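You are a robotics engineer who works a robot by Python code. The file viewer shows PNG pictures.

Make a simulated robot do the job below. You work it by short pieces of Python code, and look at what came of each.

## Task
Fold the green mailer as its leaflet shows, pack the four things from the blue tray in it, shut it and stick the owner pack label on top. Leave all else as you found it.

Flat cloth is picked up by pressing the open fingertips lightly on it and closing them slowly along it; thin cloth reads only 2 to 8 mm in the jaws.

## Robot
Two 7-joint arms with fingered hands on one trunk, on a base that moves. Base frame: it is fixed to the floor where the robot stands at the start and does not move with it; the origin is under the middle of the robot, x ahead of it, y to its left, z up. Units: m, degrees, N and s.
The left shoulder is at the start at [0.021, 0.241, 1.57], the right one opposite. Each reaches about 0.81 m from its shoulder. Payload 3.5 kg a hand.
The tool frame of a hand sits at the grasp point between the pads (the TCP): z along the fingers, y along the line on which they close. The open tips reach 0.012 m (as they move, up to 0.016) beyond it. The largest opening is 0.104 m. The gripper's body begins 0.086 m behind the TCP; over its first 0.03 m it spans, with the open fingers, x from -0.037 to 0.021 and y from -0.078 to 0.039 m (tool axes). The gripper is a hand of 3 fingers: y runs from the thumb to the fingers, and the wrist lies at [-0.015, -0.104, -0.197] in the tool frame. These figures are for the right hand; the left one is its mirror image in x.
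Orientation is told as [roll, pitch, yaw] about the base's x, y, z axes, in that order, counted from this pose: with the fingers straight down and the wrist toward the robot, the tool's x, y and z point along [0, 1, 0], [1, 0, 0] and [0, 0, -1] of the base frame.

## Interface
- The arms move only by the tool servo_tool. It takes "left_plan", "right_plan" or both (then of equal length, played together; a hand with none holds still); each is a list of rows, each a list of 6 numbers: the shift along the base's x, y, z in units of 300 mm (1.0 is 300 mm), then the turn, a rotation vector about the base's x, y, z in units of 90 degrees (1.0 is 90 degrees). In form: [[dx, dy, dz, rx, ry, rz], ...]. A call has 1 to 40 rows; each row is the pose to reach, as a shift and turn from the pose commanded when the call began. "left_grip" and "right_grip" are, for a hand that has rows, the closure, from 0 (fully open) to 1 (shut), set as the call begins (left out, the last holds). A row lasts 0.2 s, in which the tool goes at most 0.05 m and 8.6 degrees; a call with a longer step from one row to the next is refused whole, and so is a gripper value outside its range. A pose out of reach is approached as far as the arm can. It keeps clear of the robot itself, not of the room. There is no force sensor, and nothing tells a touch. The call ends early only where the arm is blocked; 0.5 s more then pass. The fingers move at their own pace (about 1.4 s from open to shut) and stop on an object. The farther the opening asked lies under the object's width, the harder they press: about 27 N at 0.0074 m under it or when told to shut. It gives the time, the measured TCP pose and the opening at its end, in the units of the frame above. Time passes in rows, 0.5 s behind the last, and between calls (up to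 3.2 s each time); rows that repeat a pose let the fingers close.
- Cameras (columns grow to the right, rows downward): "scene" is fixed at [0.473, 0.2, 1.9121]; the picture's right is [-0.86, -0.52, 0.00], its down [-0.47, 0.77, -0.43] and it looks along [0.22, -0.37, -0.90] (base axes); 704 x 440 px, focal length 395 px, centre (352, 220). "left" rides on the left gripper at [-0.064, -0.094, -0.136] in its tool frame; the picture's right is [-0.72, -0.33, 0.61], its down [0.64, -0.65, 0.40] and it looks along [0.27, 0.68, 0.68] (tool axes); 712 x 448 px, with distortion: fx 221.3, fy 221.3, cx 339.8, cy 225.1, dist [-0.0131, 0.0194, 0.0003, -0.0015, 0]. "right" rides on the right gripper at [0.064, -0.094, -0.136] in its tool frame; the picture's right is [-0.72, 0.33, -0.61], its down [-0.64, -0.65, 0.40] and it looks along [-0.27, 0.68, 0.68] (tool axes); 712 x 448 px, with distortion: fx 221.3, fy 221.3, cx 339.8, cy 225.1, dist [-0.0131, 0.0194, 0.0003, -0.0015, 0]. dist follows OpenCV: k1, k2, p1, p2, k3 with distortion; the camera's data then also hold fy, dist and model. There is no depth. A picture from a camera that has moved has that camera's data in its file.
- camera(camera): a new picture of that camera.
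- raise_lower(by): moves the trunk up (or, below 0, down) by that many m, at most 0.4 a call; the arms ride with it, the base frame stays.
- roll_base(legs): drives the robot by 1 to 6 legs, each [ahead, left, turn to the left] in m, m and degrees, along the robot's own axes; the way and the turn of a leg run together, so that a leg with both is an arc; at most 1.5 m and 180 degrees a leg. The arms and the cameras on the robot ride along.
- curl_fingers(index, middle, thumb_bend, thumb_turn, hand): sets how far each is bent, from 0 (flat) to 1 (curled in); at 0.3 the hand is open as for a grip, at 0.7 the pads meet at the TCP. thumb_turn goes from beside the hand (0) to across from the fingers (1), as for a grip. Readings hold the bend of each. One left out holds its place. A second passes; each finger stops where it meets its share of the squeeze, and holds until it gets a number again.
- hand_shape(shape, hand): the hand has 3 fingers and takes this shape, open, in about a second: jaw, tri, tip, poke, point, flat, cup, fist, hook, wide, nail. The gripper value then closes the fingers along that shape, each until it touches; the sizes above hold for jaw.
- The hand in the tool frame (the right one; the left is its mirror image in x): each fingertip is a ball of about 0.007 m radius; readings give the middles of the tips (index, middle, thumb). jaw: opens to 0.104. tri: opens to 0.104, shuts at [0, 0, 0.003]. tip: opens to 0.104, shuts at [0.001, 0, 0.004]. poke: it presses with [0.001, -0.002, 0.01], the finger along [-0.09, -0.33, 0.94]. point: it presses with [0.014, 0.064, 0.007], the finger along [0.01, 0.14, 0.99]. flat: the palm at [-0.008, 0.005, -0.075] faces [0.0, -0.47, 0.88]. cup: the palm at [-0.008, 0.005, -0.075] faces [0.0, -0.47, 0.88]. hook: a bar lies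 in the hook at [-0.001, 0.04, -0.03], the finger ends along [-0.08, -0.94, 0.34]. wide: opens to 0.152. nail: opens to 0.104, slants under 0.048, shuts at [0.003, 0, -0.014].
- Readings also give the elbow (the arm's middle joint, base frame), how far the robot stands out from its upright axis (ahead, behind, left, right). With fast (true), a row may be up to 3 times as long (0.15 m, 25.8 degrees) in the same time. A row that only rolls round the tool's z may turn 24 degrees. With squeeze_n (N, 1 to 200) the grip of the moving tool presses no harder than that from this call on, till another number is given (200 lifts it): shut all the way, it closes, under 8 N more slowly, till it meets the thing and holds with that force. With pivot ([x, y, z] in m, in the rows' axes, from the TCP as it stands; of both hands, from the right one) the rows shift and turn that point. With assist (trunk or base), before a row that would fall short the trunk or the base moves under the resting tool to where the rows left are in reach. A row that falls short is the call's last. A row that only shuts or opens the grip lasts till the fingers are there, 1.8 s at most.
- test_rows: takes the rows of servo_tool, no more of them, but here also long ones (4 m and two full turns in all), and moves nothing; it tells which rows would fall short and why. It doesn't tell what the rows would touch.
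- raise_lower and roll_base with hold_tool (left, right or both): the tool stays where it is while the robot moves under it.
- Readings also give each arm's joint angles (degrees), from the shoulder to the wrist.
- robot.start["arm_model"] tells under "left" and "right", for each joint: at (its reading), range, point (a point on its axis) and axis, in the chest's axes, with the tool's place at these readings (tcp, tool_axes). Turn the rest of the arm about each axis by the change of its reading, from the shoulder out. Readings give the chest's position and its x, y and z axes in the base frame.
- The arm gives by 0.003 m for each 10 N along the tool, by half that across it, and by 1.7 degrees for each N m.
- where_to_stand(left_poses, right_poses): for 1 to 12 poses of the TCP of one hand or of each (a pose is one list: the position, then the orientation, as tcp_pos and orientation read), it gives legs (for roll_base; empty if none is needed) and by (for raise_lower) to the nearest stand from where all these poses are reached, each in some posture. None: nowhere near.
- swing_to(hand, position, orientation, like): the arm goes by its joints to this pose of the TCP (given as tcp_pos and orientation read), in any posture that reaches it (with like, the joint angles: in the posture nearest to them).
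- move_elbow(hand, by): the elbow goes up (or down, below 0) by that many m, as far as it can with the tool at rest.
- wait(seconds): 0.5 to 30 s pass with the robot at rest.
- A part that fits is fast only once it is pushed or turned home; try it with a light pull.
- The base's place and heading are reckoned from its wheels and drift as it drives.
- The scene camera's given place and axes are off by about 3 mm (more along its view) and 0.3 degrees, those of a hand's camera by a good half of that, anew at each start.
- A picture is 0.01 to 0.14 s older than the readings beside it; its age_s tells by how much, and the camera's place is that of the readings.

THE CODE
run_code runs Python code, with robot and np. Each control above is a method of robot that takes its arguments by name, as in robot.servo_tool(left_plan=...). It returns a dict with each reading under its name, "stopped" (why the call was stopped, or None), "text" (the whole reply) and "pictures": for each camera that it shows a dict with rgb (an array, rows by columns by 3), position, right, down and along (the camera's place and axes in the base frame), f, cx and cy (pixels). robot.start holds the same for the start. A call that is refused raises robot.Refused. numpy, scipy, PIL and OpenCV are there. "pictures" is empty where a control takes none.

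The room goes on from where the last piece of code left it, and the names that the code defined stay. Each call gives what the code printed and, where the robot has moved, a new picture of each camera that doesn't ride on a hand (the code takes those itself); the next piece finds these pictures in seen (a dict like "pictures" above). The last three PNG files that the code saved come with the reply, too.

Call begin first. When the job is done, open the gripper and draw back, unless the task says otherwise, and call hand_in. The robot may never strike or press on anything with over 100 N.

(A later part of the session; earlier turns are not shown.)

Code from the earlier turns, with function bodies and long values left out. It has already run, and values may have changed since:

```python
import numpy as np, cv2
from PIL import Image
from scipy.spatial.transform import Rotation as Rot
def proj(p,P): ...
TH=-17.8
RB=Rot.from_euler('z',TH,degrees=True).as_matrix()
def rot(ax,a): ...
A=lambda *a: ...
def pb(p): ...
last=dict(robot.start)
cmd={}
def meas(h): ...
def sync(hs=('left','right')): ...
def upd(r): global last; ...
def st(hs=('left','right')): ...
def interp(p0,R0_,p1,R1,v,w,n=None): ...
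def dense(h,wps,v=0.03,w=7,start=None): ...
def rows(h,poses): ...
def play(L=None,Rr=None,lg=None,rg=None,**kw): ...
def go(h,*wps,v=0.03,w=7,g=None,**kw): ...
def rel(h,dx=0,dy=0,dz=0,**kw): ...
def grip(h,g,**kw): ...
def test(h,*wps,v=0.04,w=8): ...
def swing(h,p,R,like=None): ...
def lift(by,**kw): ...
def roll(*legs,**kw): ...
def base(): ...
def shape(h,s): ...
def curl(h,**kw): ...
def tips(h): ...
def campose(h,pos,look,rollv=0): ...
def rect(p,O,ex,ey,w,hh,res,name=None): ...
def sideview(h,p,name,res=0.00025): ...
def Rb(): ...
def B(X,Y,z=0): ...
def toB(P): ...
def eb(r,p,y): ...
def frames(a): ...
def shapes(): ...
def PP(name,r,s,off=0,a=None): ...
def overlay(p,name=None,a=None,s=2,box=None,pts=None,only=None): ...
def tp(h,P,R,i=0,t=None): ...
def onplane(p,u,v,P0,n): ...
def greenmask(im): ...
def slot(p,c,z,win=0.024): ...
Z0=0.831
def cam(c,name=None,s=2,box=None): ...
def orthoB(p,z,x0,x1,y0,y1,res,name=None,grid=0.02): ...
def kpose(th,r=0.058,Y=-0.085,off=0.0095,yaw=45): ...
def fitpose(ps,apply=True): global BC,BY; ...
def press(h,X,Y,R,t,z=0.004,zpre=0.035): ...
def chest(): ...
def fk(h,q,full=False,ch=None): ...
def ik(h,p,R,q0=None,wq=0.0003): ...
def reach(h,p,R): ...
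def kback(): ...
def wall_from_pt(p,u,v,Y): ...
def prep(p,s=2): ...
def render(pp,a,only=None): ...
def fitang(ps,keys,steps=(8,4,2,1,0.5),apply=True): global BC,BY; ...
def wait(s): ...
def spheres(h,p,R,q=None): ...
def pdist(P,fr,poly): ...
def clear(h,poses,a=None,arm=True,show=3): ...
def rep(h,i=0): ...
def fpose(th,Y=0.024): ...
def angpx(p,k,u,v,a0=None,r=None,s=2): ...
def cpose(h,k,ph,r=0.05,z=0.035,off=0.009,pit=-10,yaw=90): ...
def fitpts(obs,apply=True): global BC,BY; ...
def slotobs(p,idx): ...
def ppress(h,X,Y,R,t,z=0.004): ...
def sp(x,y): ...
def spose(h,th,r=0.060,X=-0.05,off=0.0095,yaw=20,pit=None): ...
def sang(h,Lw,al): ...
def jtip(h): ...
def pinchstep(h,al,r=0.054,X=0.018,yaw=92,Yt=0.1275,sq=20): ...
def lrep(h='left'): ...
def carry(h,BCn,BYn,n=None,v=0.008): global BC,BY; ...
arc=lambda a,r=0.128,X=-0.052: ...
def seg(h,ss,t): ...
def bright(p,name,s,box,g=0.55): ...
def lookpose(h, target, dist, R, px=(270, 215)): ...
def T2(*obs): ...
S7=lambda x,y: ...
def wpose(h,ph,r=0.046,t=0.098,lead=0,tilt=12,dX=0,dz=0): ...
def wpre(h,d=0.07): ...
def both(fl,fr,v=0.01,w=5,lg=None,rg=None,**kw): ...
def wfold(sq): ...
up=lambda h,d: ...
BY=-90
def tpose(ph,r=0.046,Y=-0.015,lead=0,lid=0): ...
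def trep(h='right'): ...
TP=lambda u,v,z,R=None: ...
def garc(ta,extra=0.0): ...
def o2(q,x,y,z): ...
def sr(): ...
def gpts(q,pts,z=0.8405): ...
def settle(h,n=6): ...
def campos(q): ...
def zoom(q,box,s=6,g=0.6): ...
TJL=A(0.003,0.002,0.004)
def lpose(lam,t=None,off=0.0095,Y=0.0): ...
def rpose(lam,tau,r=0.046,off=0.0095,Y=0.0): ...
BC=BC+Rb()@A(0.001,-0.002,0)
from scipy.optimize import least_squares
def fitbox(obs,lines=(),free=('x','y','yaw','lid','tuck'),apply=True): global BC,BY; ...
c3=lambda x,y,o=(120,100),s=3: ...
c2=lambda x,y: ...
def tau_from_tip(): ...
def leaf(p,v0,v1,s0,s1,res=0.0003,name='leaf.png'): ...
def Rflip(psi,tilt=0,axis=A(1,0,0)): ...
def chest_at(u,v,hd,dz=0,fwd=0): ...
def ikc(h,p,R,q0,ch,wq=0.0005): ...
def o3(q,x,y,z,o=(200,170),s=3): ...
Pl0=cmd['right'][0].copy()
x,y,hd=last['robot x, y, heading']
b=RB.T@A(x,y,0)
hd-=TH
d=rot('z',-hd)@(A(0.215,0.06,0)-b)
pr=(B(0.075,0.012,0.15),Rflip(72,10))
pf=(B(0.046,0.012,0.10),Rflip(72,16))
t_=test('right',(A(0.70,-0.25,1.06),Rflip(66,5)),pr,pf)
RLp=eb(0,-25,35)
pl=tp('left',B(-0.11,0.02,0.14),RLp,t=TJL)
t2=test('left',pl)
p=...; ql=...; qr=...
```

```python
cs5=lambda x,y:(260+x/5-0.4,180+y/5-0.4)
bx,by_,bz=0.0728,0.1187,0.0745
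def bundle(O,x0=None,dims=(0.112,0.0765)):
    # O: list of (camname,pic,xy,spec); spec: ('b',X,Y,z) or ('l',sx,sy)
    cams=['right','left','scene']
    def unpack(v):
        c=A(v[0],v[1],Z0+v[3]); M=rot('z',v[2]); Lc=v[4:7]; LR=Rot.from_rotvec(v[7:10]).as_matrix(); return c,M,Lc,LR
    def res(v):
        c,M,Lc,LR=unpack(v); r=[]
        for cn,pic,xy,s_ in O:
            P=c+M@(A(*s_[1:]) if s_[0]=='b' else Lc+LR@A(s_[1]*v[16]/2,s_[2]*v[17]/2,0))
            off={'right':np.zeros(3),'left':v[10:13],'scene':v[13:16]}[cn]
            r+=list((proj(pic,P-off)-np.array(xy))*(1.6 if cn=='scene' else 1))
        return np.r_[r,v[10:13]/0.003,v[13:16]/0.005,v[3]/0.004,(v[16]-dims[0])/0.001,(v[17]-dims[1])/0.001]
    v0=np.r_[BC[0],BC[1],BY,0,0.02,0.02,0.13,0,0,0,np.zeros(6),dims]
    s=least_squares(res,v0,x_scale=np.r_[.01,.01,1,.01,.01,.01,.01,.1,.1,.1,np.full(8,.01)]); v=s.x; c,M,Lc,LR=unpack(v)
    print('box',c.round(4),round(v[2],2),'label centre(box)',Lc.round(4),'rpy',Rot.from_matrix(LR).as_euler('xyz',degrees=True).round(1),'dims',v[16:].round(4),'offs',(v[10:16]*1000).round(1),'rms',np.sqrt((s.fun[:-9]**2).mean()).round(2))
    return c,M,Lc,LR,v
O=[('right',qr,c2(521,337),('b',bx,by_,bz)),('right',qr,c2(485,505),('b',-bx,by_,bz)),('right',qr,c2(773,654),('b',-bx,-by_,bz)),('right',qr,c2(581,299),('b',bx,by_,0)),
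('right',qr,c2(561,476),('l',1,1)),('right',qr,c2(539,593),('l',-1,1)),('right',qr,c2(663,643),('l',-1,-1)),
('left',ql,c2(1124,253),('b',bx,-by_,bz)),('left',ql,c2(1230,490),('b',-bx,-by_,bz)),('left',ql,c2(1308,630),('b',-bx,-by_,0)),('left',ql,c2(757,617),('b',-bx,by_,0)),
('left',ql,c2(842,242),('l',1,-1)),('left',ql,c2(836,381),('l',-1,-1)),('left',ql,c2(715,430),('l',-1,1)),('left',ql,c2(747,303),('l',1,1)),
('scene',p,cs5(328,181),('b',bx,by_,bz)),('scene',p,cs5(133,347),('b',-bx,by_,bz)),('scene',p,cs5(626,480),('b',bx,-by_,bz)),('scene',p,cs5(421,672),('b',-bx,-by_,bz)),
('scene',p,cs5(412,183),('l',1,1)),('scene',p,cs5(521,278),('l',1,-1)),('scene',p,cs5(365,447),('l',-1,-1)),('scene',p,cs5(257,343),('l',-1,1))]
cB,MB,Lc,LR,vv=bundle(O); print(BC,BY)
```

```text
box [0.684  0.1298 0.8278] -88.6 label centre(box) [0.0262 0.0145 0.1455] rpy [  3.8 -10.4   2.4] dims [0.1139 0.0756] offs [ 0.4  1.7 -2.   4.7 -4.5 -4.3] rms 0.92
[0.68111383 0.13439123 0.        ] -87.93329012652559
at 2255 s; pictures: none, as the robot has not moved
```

```python
BC=A(cB[0],cB[1],0); BY=vv[2]; ZB=cB[2]-Z0
def inhand(cB,MB,Lc,LR):
    p_,R_=meas('right'); return R_.T@(cB+MB@Lc-p_), R_.T@MB@LR
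tL,RLab=inhand(cB,MB,Lc,LR); print(tL.round(4))
LL=0.1135
def labpose(zedge,tilt,X=0.001,Y=0.019):
    Rl_=Rb()@rot('y',-tilt); E=B(X-LL/2,Y,zedge+ZB); c=E+Rl_@A(LL/2,0,0)
    R_=Rl_@RLab.T; return (c-R_@tL,R_)
for tilt in (14,17,20):
    p_,R_=labpose(0.0755,tilt); print(tilt,toB(p_).round(4),[ (toB(p_+R_@A(*k))-A(0,0,ZB)).round(3).tolist() for k in [(-0.011,0.025,-0.02),(-0.013,0.034,-0.033),(-0.015,0.041,-0.045),(0.006,0.041,-0.045)]])
print(test('right',labpose(0.10,17),labpose(0.0755,17)))
go('right',labpose(0.105,17),v=0.012); go('right',labpose(0.086,17),v=0.005); st('right')
qr=cam('right','r.png',2); ql=cam('left','l.png',2); p=cam('scene','s.png',5,(260,180,440,330))
```

```text
[-0.01   -0.0006  0.0445]
14 [0.0431 0.0118 0.0967] [[0.063, -0.008, 0.08], [0.076, -0.015, 0.075], [0.087, -0.022, 0.071], [0.095, -0.003, 0.071]]
17 [0.0417 0.0118 0.1018] [[0.062, -0.008, 0.087], [0.076, -0.015, 0.082], [0.087, -0.022, 0.079], [0.095, -0.003, 0.079]]
20 [0.04   0.0118 0.1069] [[0.062, -0.008, 0.093], [0.075, -0.015, 0.089], [0.087, -0.022, 0.086], [0.095, -0.003, 0.087]]
every row is in reach
right fingertips at the last pose, as now bent (base frame): [[0.697, -0.131, 0.932], [0.682, -0.122, 0.93], [0.693, -0.126, 0.941]]
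right pos [0.6975 0.0879 0.9428] rpy [   6.5   73.  -104.4] err mm [ 0.7 -0.5 -0.5] deg 0.4 w 0.0003 J [24.2, 13.8, -31.6, 102.0, 38.7, -78.4, 152.5] elb [ 0.41 -0.22  1.02]
at 2257 s; pictures: scene, r.png, l.png, s.png
```

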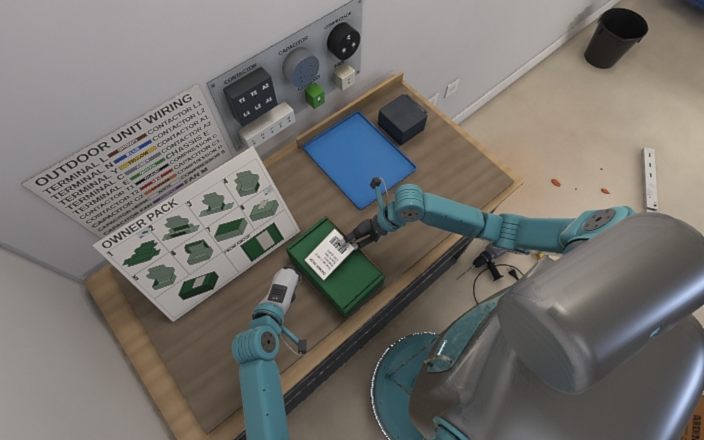

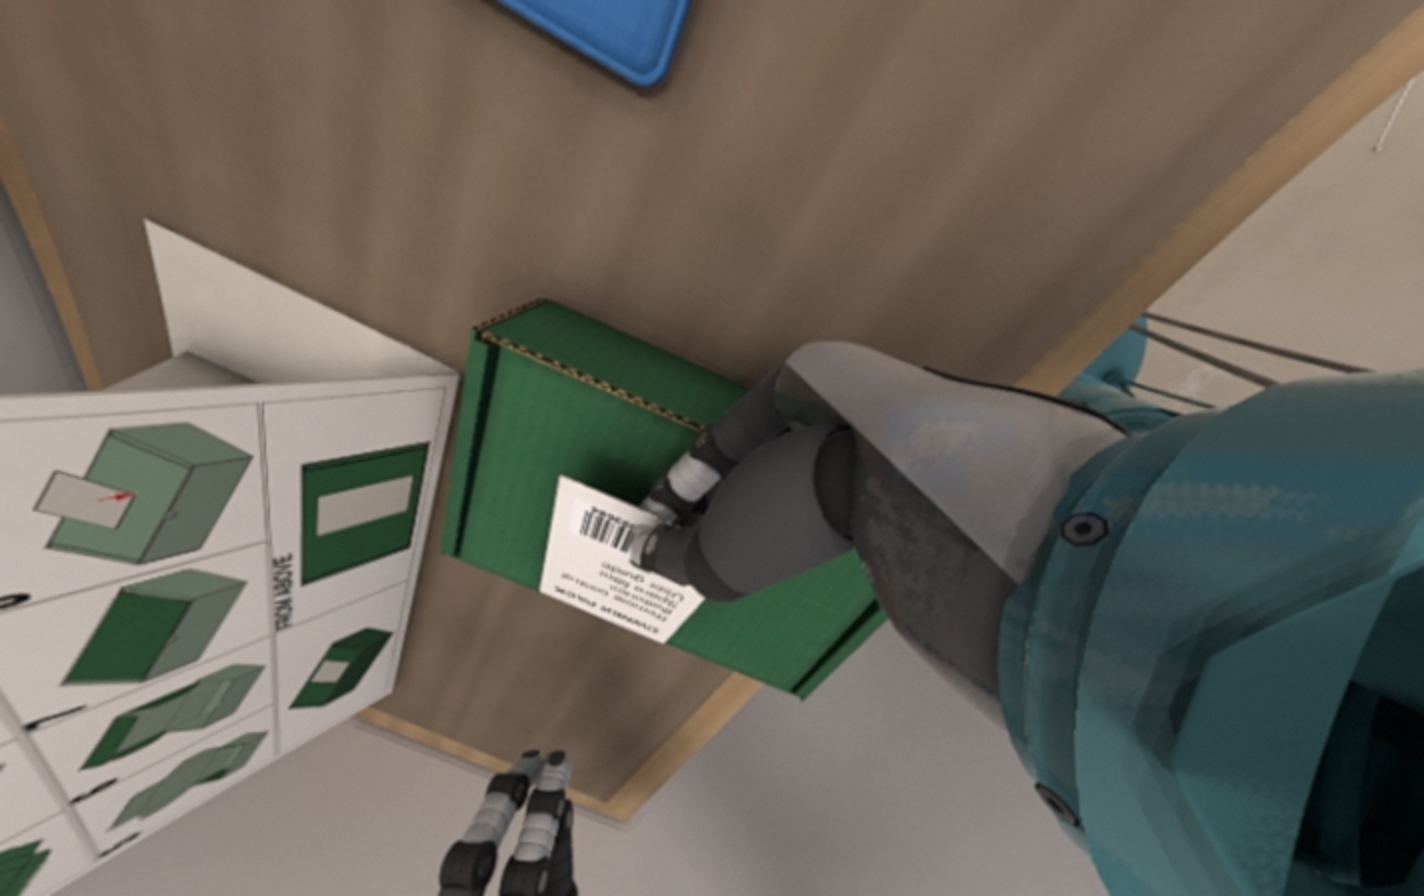

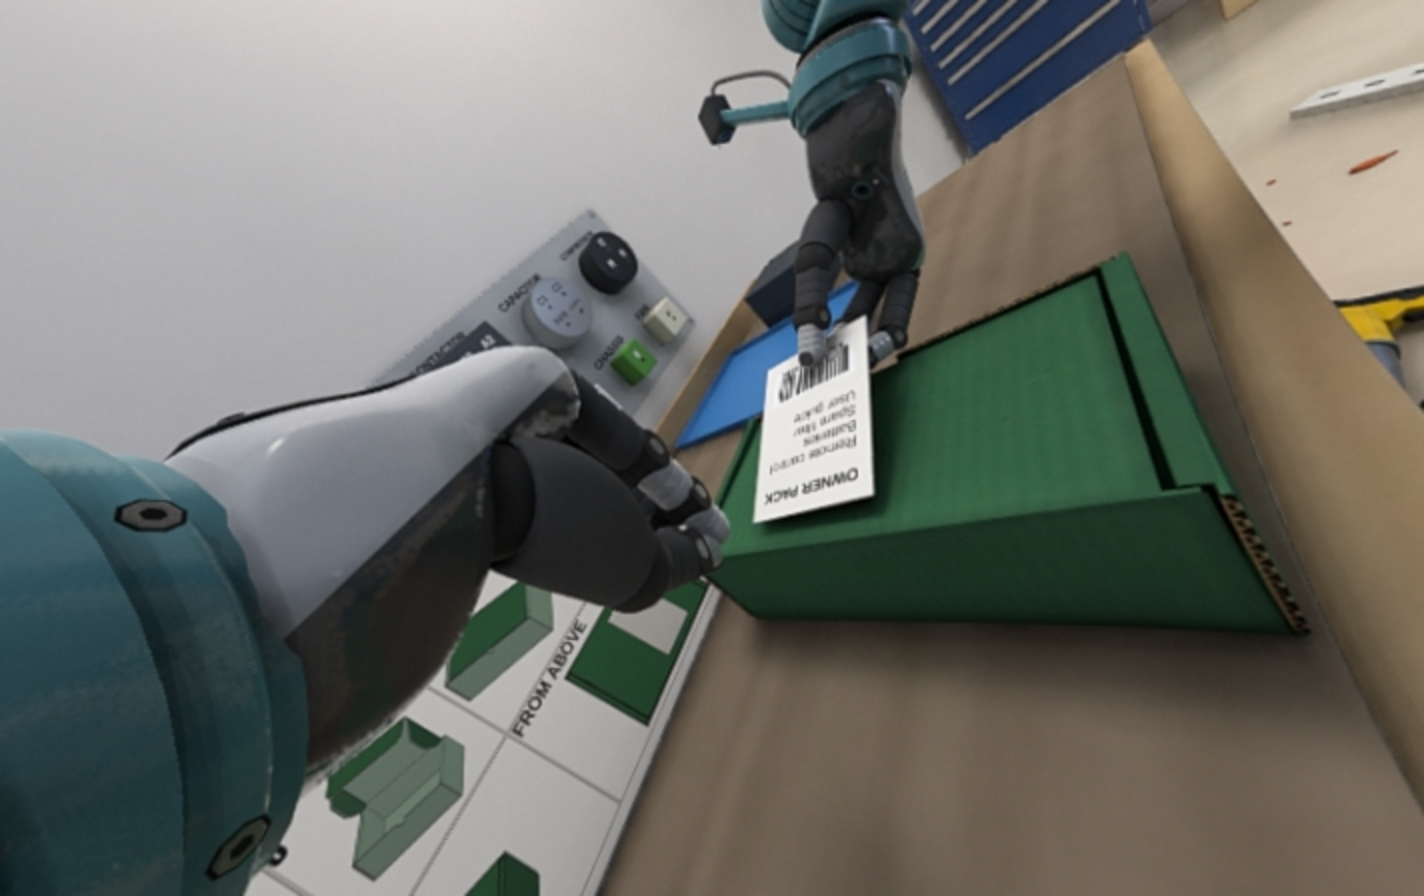

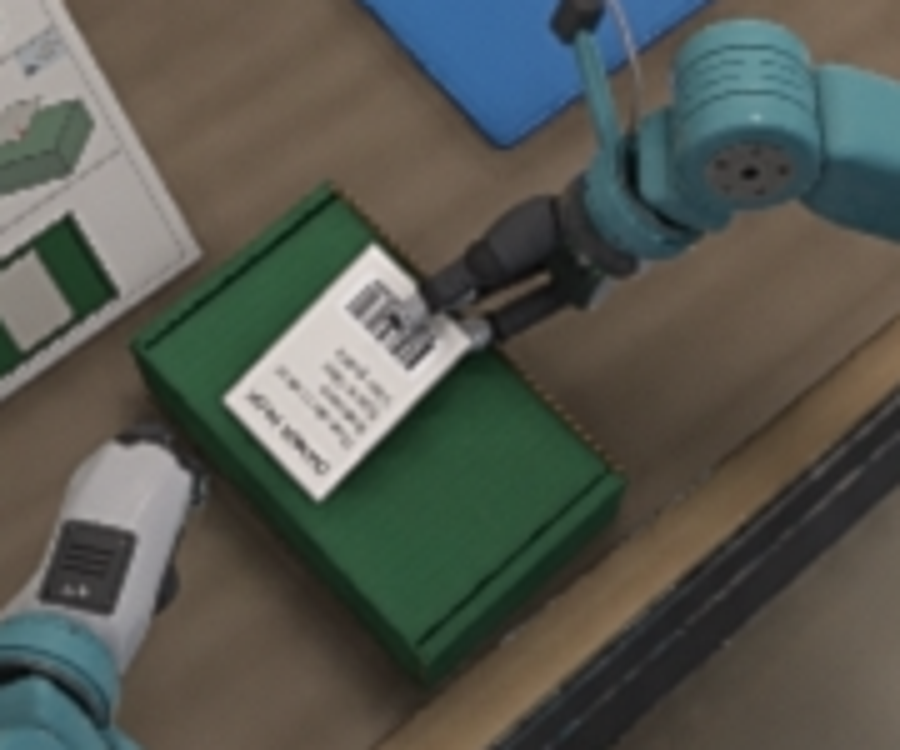

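```python
O=[('right',qr,c2(473,329),('b',bx,by_,bz)),('right',qr,c2(442,552),('b',-bx,by_,bz)),('right',qr,c2(803,700),('b',-bx,-by_,bz)),('right',qr,c2(544,298),('b',bx,by_,0)),
('right',qr,c2(561,476),('l',1,1)),('right',qr,c2(539,592),('l',-1,1)),('right',qr,c2(664,642),('l',-1,-1)),
('left',ql,c2(1126,252),('b',bx,-by_,bz)),('left',ql,c2(1233,492),('b',-bx,-by_,bz)),('left',ql,c2(1310,632),('b',-bx,-by_,0)),('left',ql,c2(758,618),('b',-bx,by_,0)),
('left',ql,c2(866,315),('l',1,-1)),('left',ql,c2(874,496),('l',-1,-1)),('left',ql,c2(754,522),('l',-1,1)),('left',ql,c2(768,371),('l',1,1)),
('scene',p,cs5(328,181),('b',bx,by_,bz)),('scene',p,cs5(133,347),('b',-bx,by_,bz)),('scene',p,cs5(626,480),('b',bx,-by_,bz)),('scene',p,cs5(421,672),('b',-bx,-by_,bz)),
('scene',p,cs5(373,243),('l',1,1)),('scene',p,cs5(320,501),('l',-1,-1)),('scene',p,cs5(221,401),('l',-1,1))]
cB,MB,Lc,LR,vv=bundle(O); print('text-end corners',[(Lc+LR@A(-vv[16]/2,s_*vv[17]/2,0)).round(4) for s_ in (-1,1)]); print(inhand(cB,MB,Lc,LR)[0].round(4))
```

```text
box [0.6854 0.1291 0.8264] -88.67 label centre(box) [-0.0026  0.0186  0.1014] rpy [ -0.6 -16.7   0.2] dims [0.1134 0.0763] offs [ 2.7  1.4 -3.8  5.5 -4.9 -3.8] rms 0.95
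text-end corners [array([-0.0569, -0.0197,  0.0854]), array([-0.0569,  0.0566,  0.0847])]
[-0.0101  0.0014  0.046 ]
at 2257 s; pictures: none, as the robot has not moved
```

```python
BC=A(cB[0],cB[1],0); BY=vv[2]; ZB=cB[2]-Z0; tL,RLab=inhand(cB,MB,Lc,LR); LOFF=A(-0.002,-0.0015,0)
go('right',labpose(0.079,16.2),labpose(0.0745,16),v=0.002); st('right')
RLp=eb(0,-22,35)
def lp(X,Y,z): return tp('left',B(X,Y,z)+LOFF,RLp,t=TJL)
go('left',lp(-0.06,0.019,0.115),lp(-0.046,0.019,0.10),v=0.012); go('left',lp(-0.046,0.019,0.0865),v=0.002); st(); print(toB(tips('left')).round(4))
qr=cam('right','r.png',4,(220,180,440,400)); ql=cam('left','l.png',4,(300,110,560,330)); p=cam('scene','s.png',5,(260,180,440,330))
```

```text
right pos [0.6961 0.0857 0.9365] rpy [   6.8   73.4 -104.3] err mm [-1.7 -0.6  5.6] deg 0.5 w 0.0001 J [23.3, 13.9, -31.4, 101.4, 38.6, -76.9, 151.8] elb [ 0.41 -0.22  1.02]
left pos [0.6972 0.1759 0.9243] rpy [  0.  -22.3 -53.5] err mm [0.3 0.9 3.8] deg 0.3 w 0.0 J [32.3, 33.4, -44.9, 95.1, 69.5, -38.8, -31.3] elb [0.37 0.47 1.07]
right pos [0.6971 0.0868 0.9372] rpy [   7.7   73.2 -103.6] err mm [-0.6  0.5  6.3] deg 0.7 w 0.0001 J [23.5, 13.9, -31.5, 101.3, 38.5, -77.0, 151.7] elb [ 0.41 -0.22  1.02]
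[[-0.0405  0.0088  0.0916]
 [-0.0501  0.0238  0.091 ]
 [-0.0496  0.0124  0.0897]]
at 2263 s; pictures: scene, r.png, l.png, s.png
```

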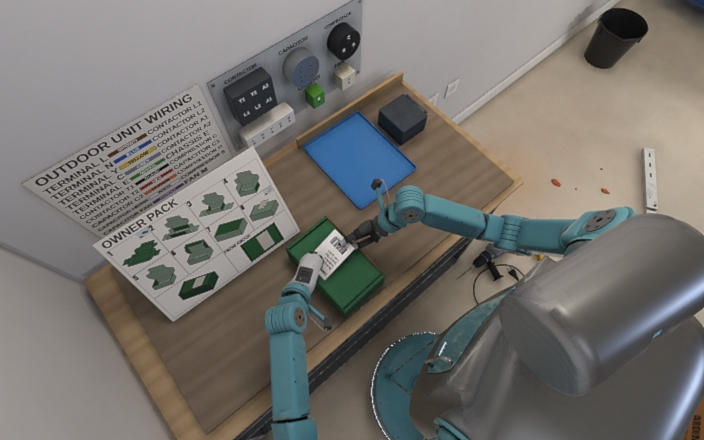

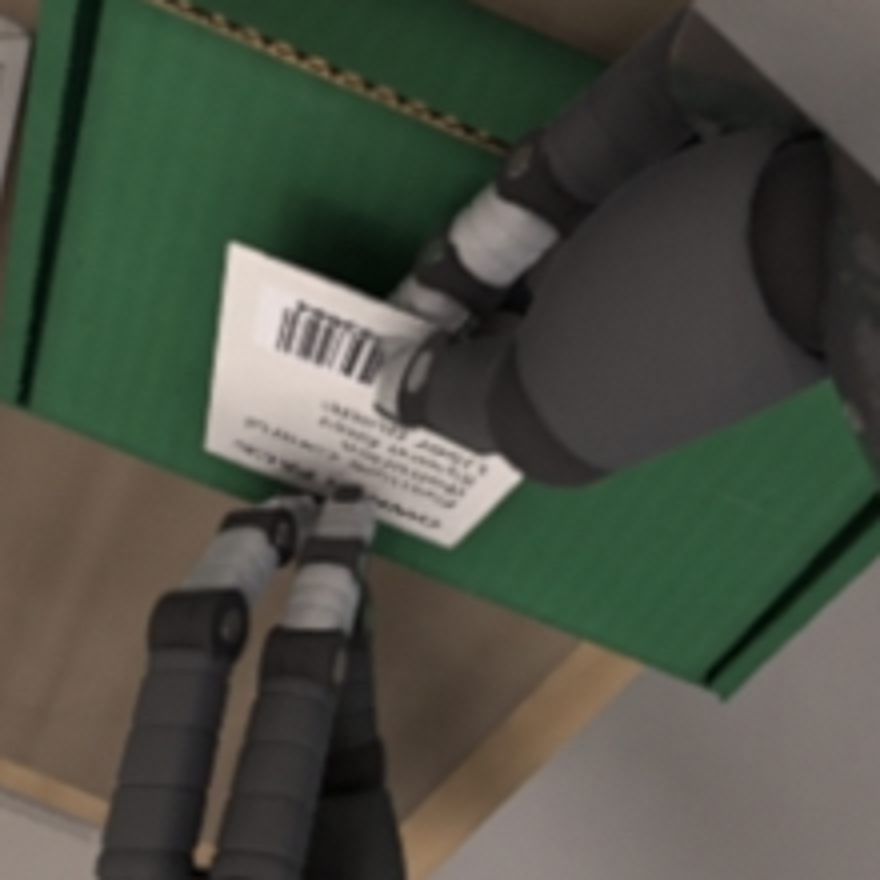

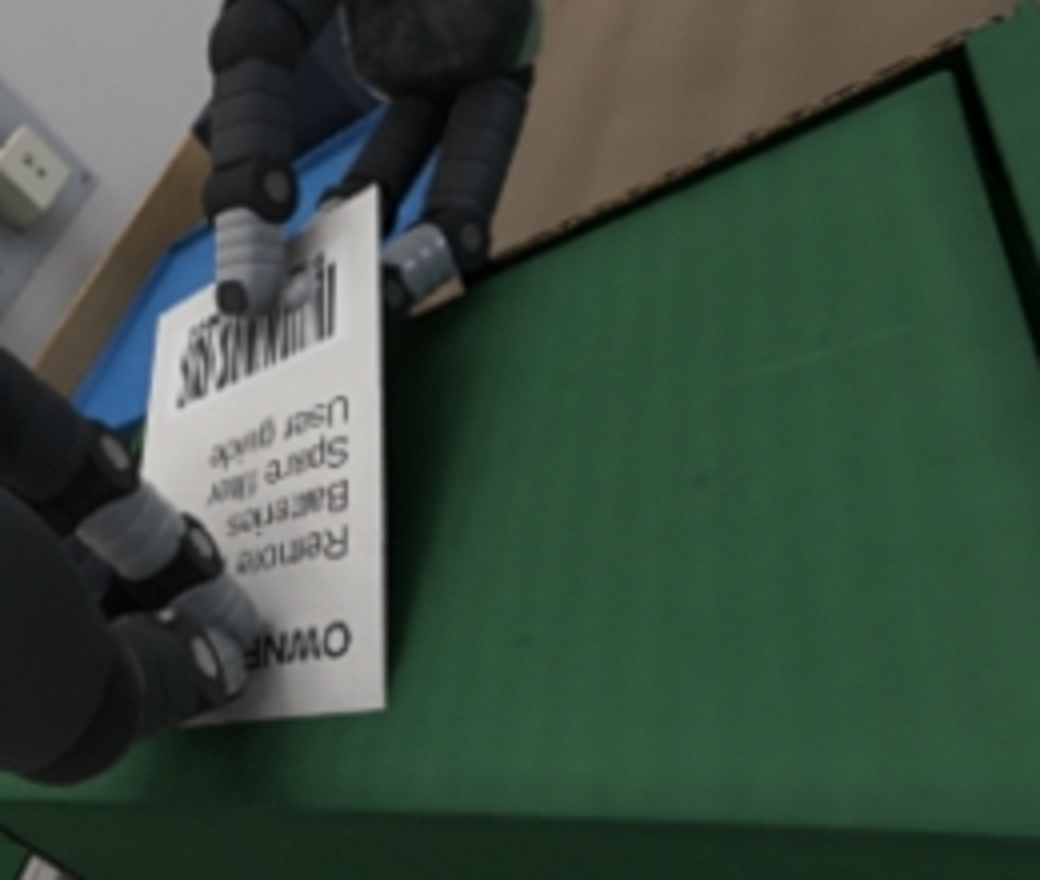

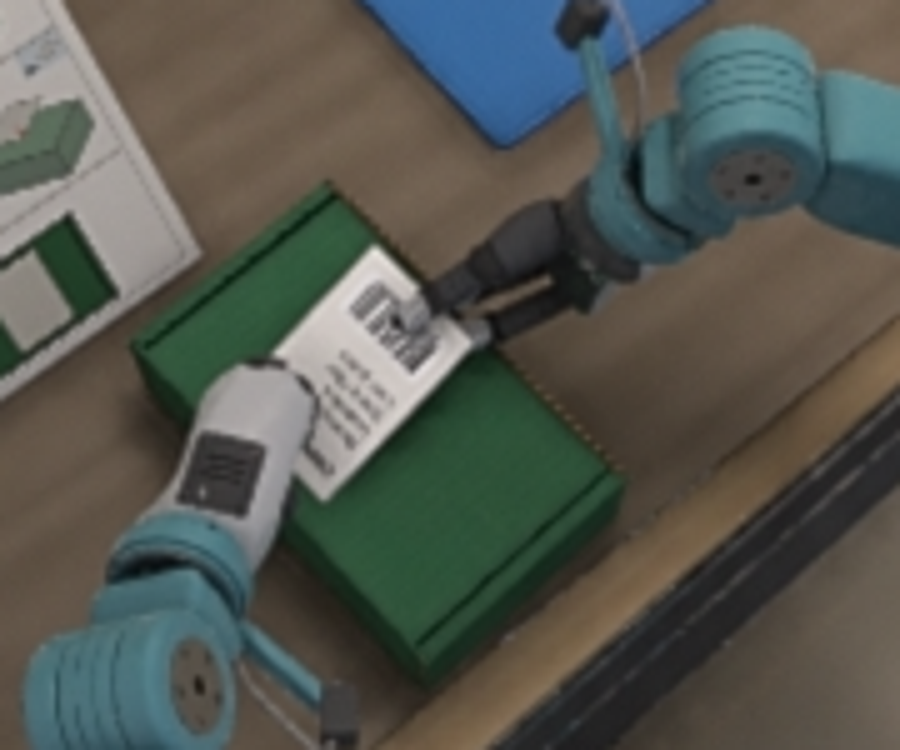

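```python
go('right',cmd['right'][0]+A(0,0,0.008),v=0.003); st('right')
go('right',cmd['right'][0]+A(0,0,0.003),v=0.003,g=0.9); settle('right'); st(); print(last['right_fingertips'])
ql=cam('left','a.png',4,(300,110,560,330))
ex=Rb()@A(1,0,0)
go('right',cmd['right'][0]+ex*0.012+A(0,0,0.001),v=0.003); ql=cam('left','b.png',4,(300,110,560,330))
go('right',cmd['right'][0]+ex*0.03+A(0,0,0.004),v=0.004); st(); ql=cam('left','c.png',4,(300,110,560,330))
```

```text
right pos [0.6984 0.0843 0.9386] rpy [   7.6   73.6 -103.5] err mm [ 0.6 -2.  -0.3] deg 0.3 w 0.0003 J [23.4, 14.1, -31.1, 101.8, 38.9, -77.1, 151.5] elb [ 0.41 -0.22  1.02]
left pos [0.6985 0.1766 0.9238] rpy [ -0.1 -22.1 -53.6] err mm [1.6 1.7 3.3] deg 0.1 w 0.0 J [32.3, 33.4, -44.9, 95.2, 69.5, -38.8, -31.3] elb [0.37 0.47 1.07]
right pos [0.6974 0.0842 0.943 ] rpy [   7.8   73.8 -103.2] err mm [-0.3 -2.1  1.1] deg 0.1 w 0.0079 J [23.5, 14.1, -31.0, 102.3, 38.9, -77.6, 151.7] elb [ 0.41 -0.23  1.02]
[[0.0063, 0.0053, 0.0033], [-0.0108, 0.0089, 0.0022], [-0.0002, -0.0117, 0.003]]
left pos [0.6965 0.1758 0.9204] rpy [ -0.1 -21.8 -53.7] err mm [-0.4  0.9 -0.1] deg 0.2 w 0.0 J [32.2, 33.4, -45.1, 95.0, 69.3, -38.8, -31.4] elb [0.37 0.46 1.07]
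right pos [0.6993 0.0425 0.9468] rpy [   8.1   73.7 -103.2] err mm [ 0.5 -1.8 -0.1] deg 0.4 w 0.0108 J [21.7, 19.8, -27.5, 105.5, 44.2, -77.8, 149.5] elb [ 0.4  -0.25  1.03]
at 2272 s; pictures: scene, a.png, b.png, c.png
```

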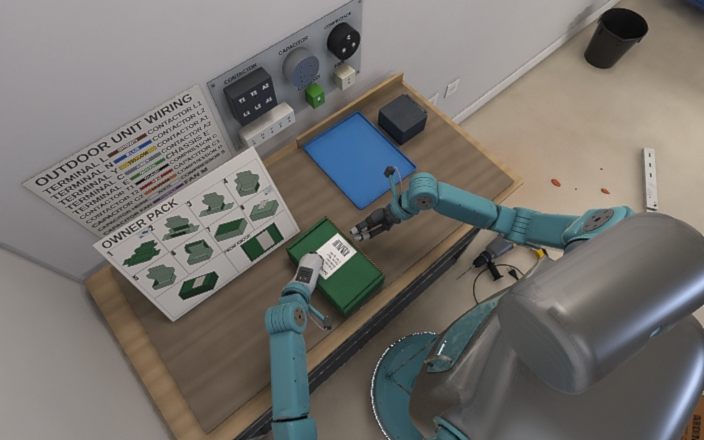

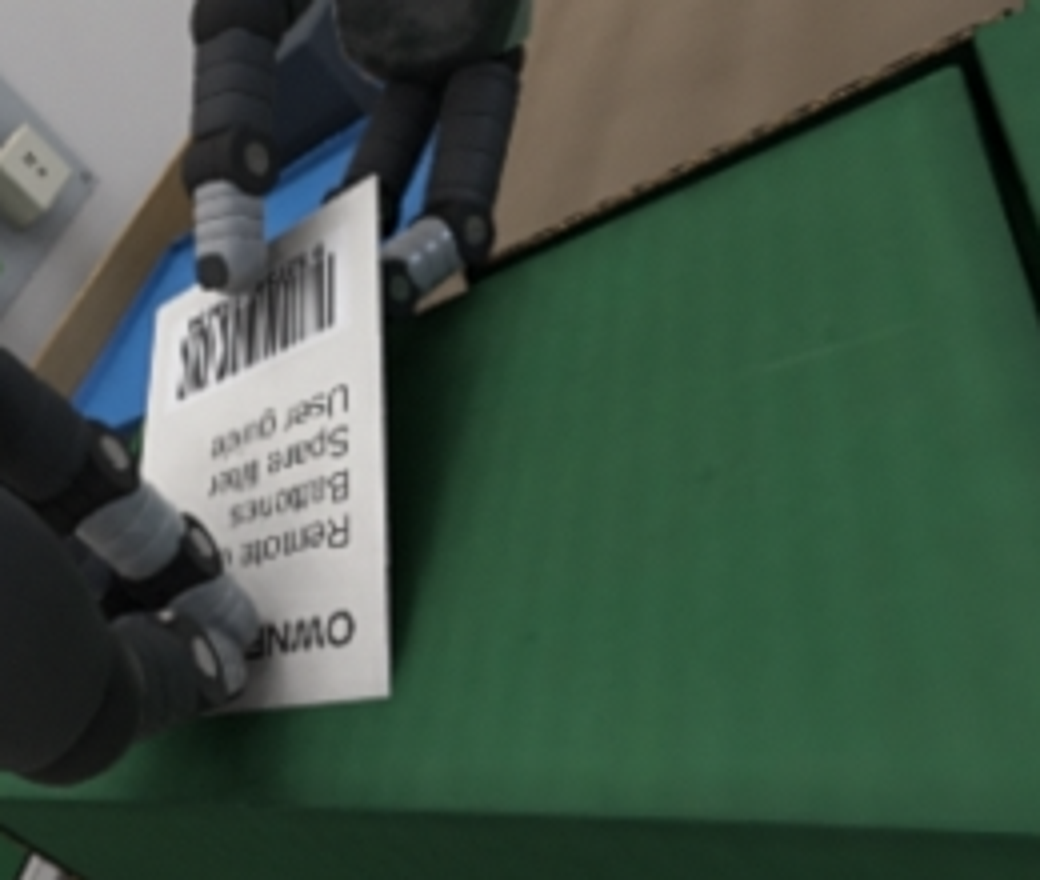

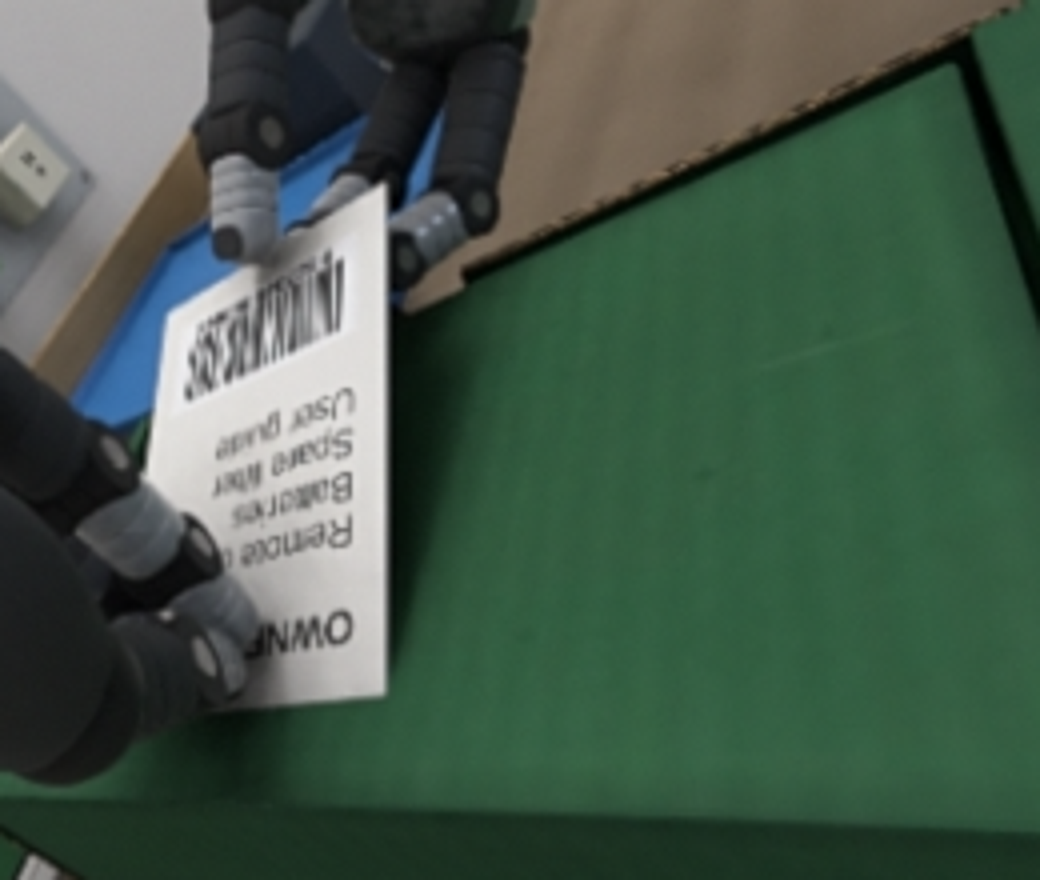

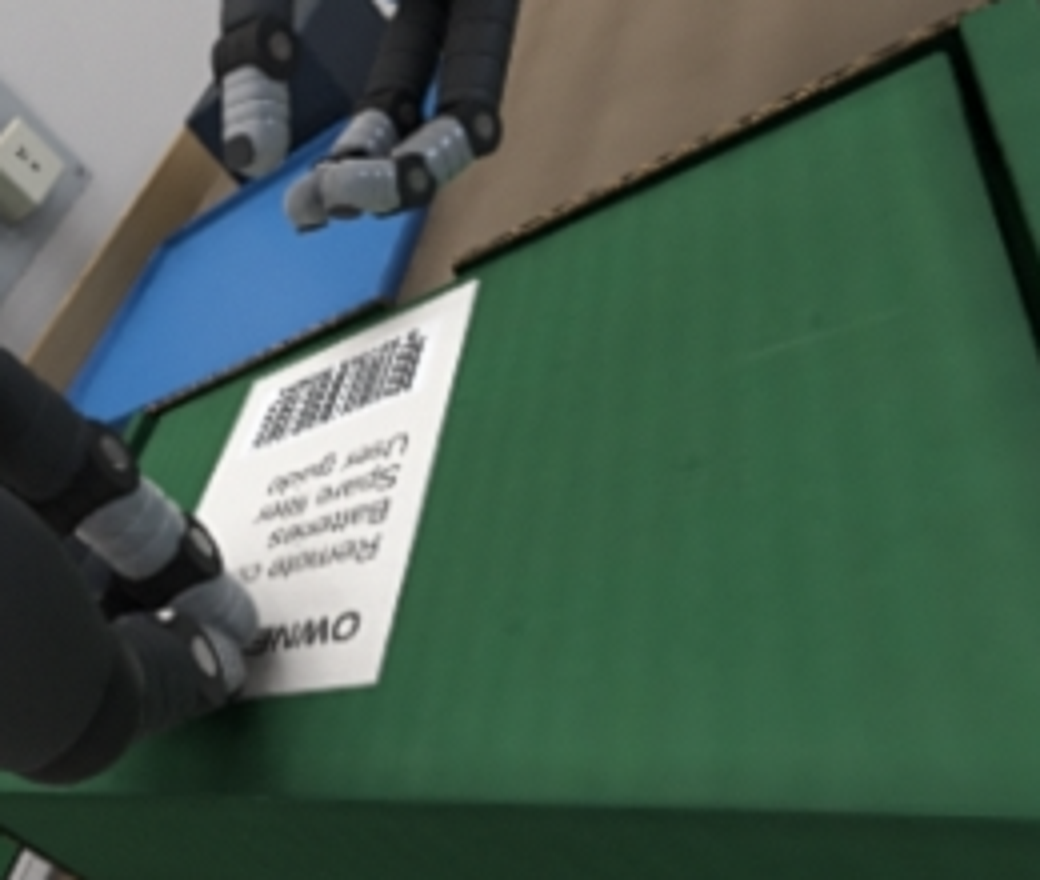

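```python
go('left',lp(-0.046,0.019,0.11),v=0.005); go('left',lp(-0.12,0.02,0.15),v=0.02)
go('right',(B(0.13,0.0,0.17),Rflip(75,22)),v=0.02)
qr=cam('right','r.png',2); ql=cam('left'); p=cam('scene')
def lidview(p,name=None,z=0.0735,res=0.0003,off=A(0,0,0)):
    Xs=np.arange(-0.09,0.09,res); Ys=np.arange(-0.135,0.135,res); X,Y=np.meshgrid(Xs,Ys,indexing='ij')
    P=A(BC[0],BC[1],Z0+ZB+z)+X[...,None]*Rb()[:,0]+Y[...,None]*Rb()[:,1]-off
    uv=np.nan_to_num(proj(p,P),nan=-10).astype(np.float32); im=cv2.remap(p['rgb'],uv[...,0],uv[...,1],cv2.INTER_CUBIC).copy()
    px=lambda x,y:(int(round((y+0.135)/res)),int(round((x+0.09)/res)))
    cv2.rectangle(im,px(-0.0728,-0.1187),px(0.0728,0.1187),(255,60,255),1); cv2.rectangle(im,px(-0.0557,0.019-0.038),px(0.0577,0.019+0.038),(255,0,0),1)
    if name: Image.fromarray(im).save(name)
    return im
lidview(qr,'a.png'); lidview(p,'b.png',off=vv[13:16]);
```

```text
at 2276 s; pictures: scene, r.png, a.png, b.png
```

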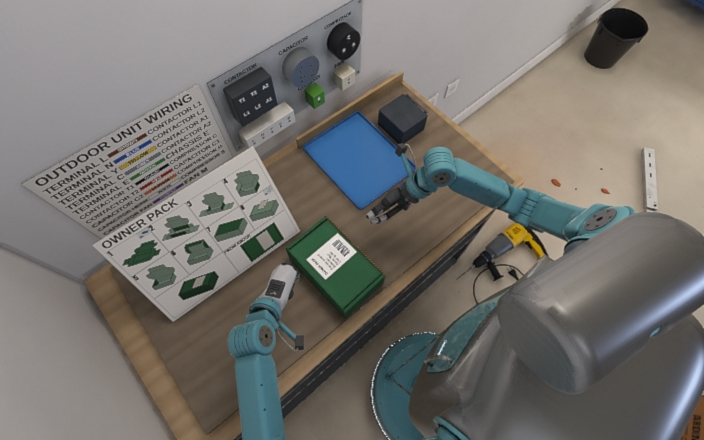

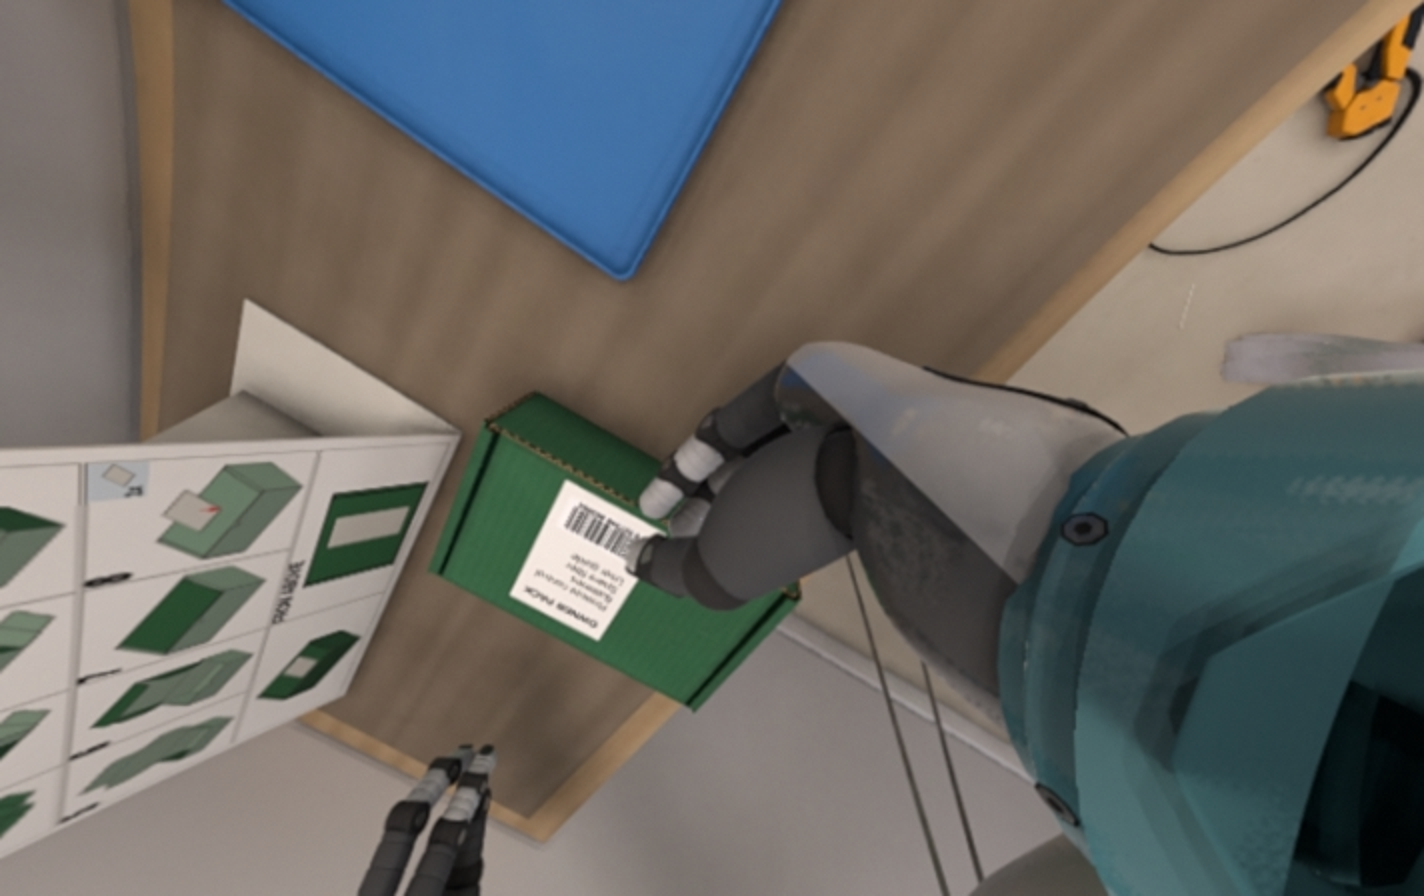

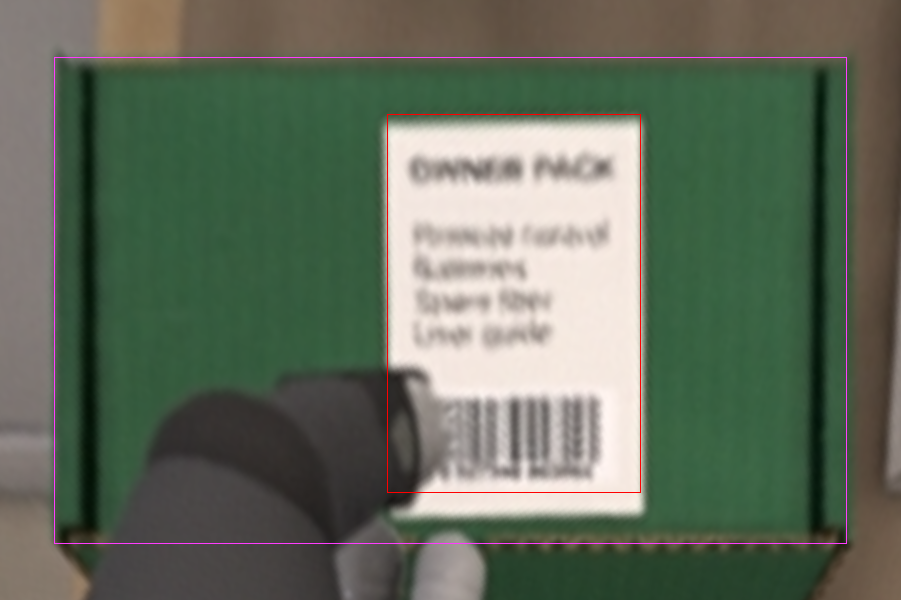

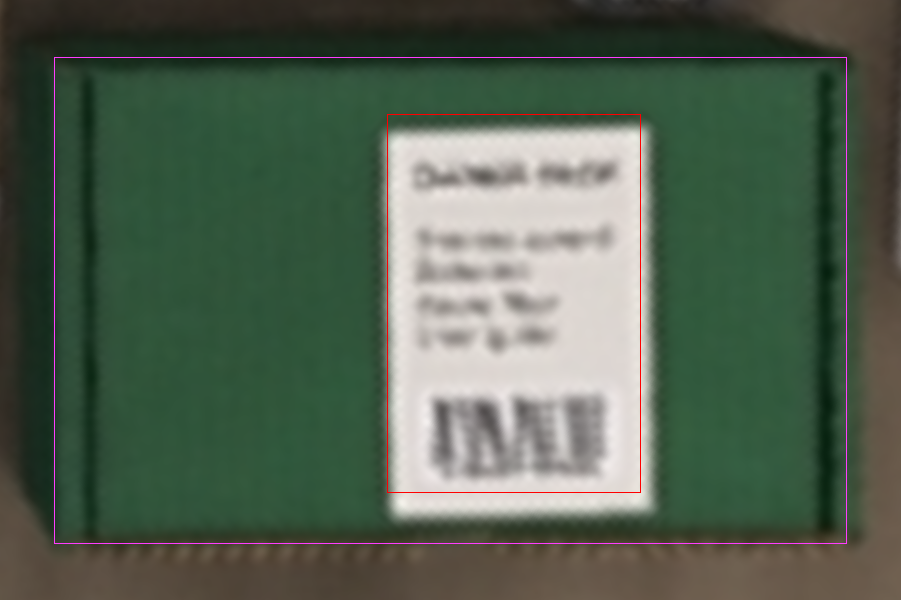

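```python
go('right',(B(0.19,0.0,0.15),Rflip(75,15)),v=0.02)
def presslab(X,Y,depth=0.003,hold=1.0):
    zc=0.0865-0.042*(X+0.046)
    go('left',lp(X,Y,zc+0.012),v=0.02); z=zc-depth
    for k in range(3):
        go('left',lp(X,Y,z),v=0.004); e=(meas('left')[0]-cmd['left'][0])[2]
        if e>=depth-0.0007 or z<zc-0.0065: break
        z=max(z-(depth-max(e,0)),zc-0.007)
    upd(robot.wait(seconds=hold)); e=(meas('left')[0]-cmd['left'][0])[2]
    print((X,Y),'cmd z',round(z,4),'give mm',round(e*1000,1),'tips z',toB(tips('left'))[:,2].round(4))
    go('left',lp(X,Y,zc+0.012),v=0.008)
presslab(0.004,0.020,hold=2.0)
go('left',lp(-0.10,0.02,0.13),v=0.02)
ql=cam('left','l.png',2); p=cam('scene'); lidview(p,'b.png',off=vv[13:16]);
```

```text
(0.004, 0.02) cmd z 0.0801 give mm 2.7 tips z [0.0834 0.0833 0.0846]
at 2286 s; pictures: scene, l.png, b.png
```

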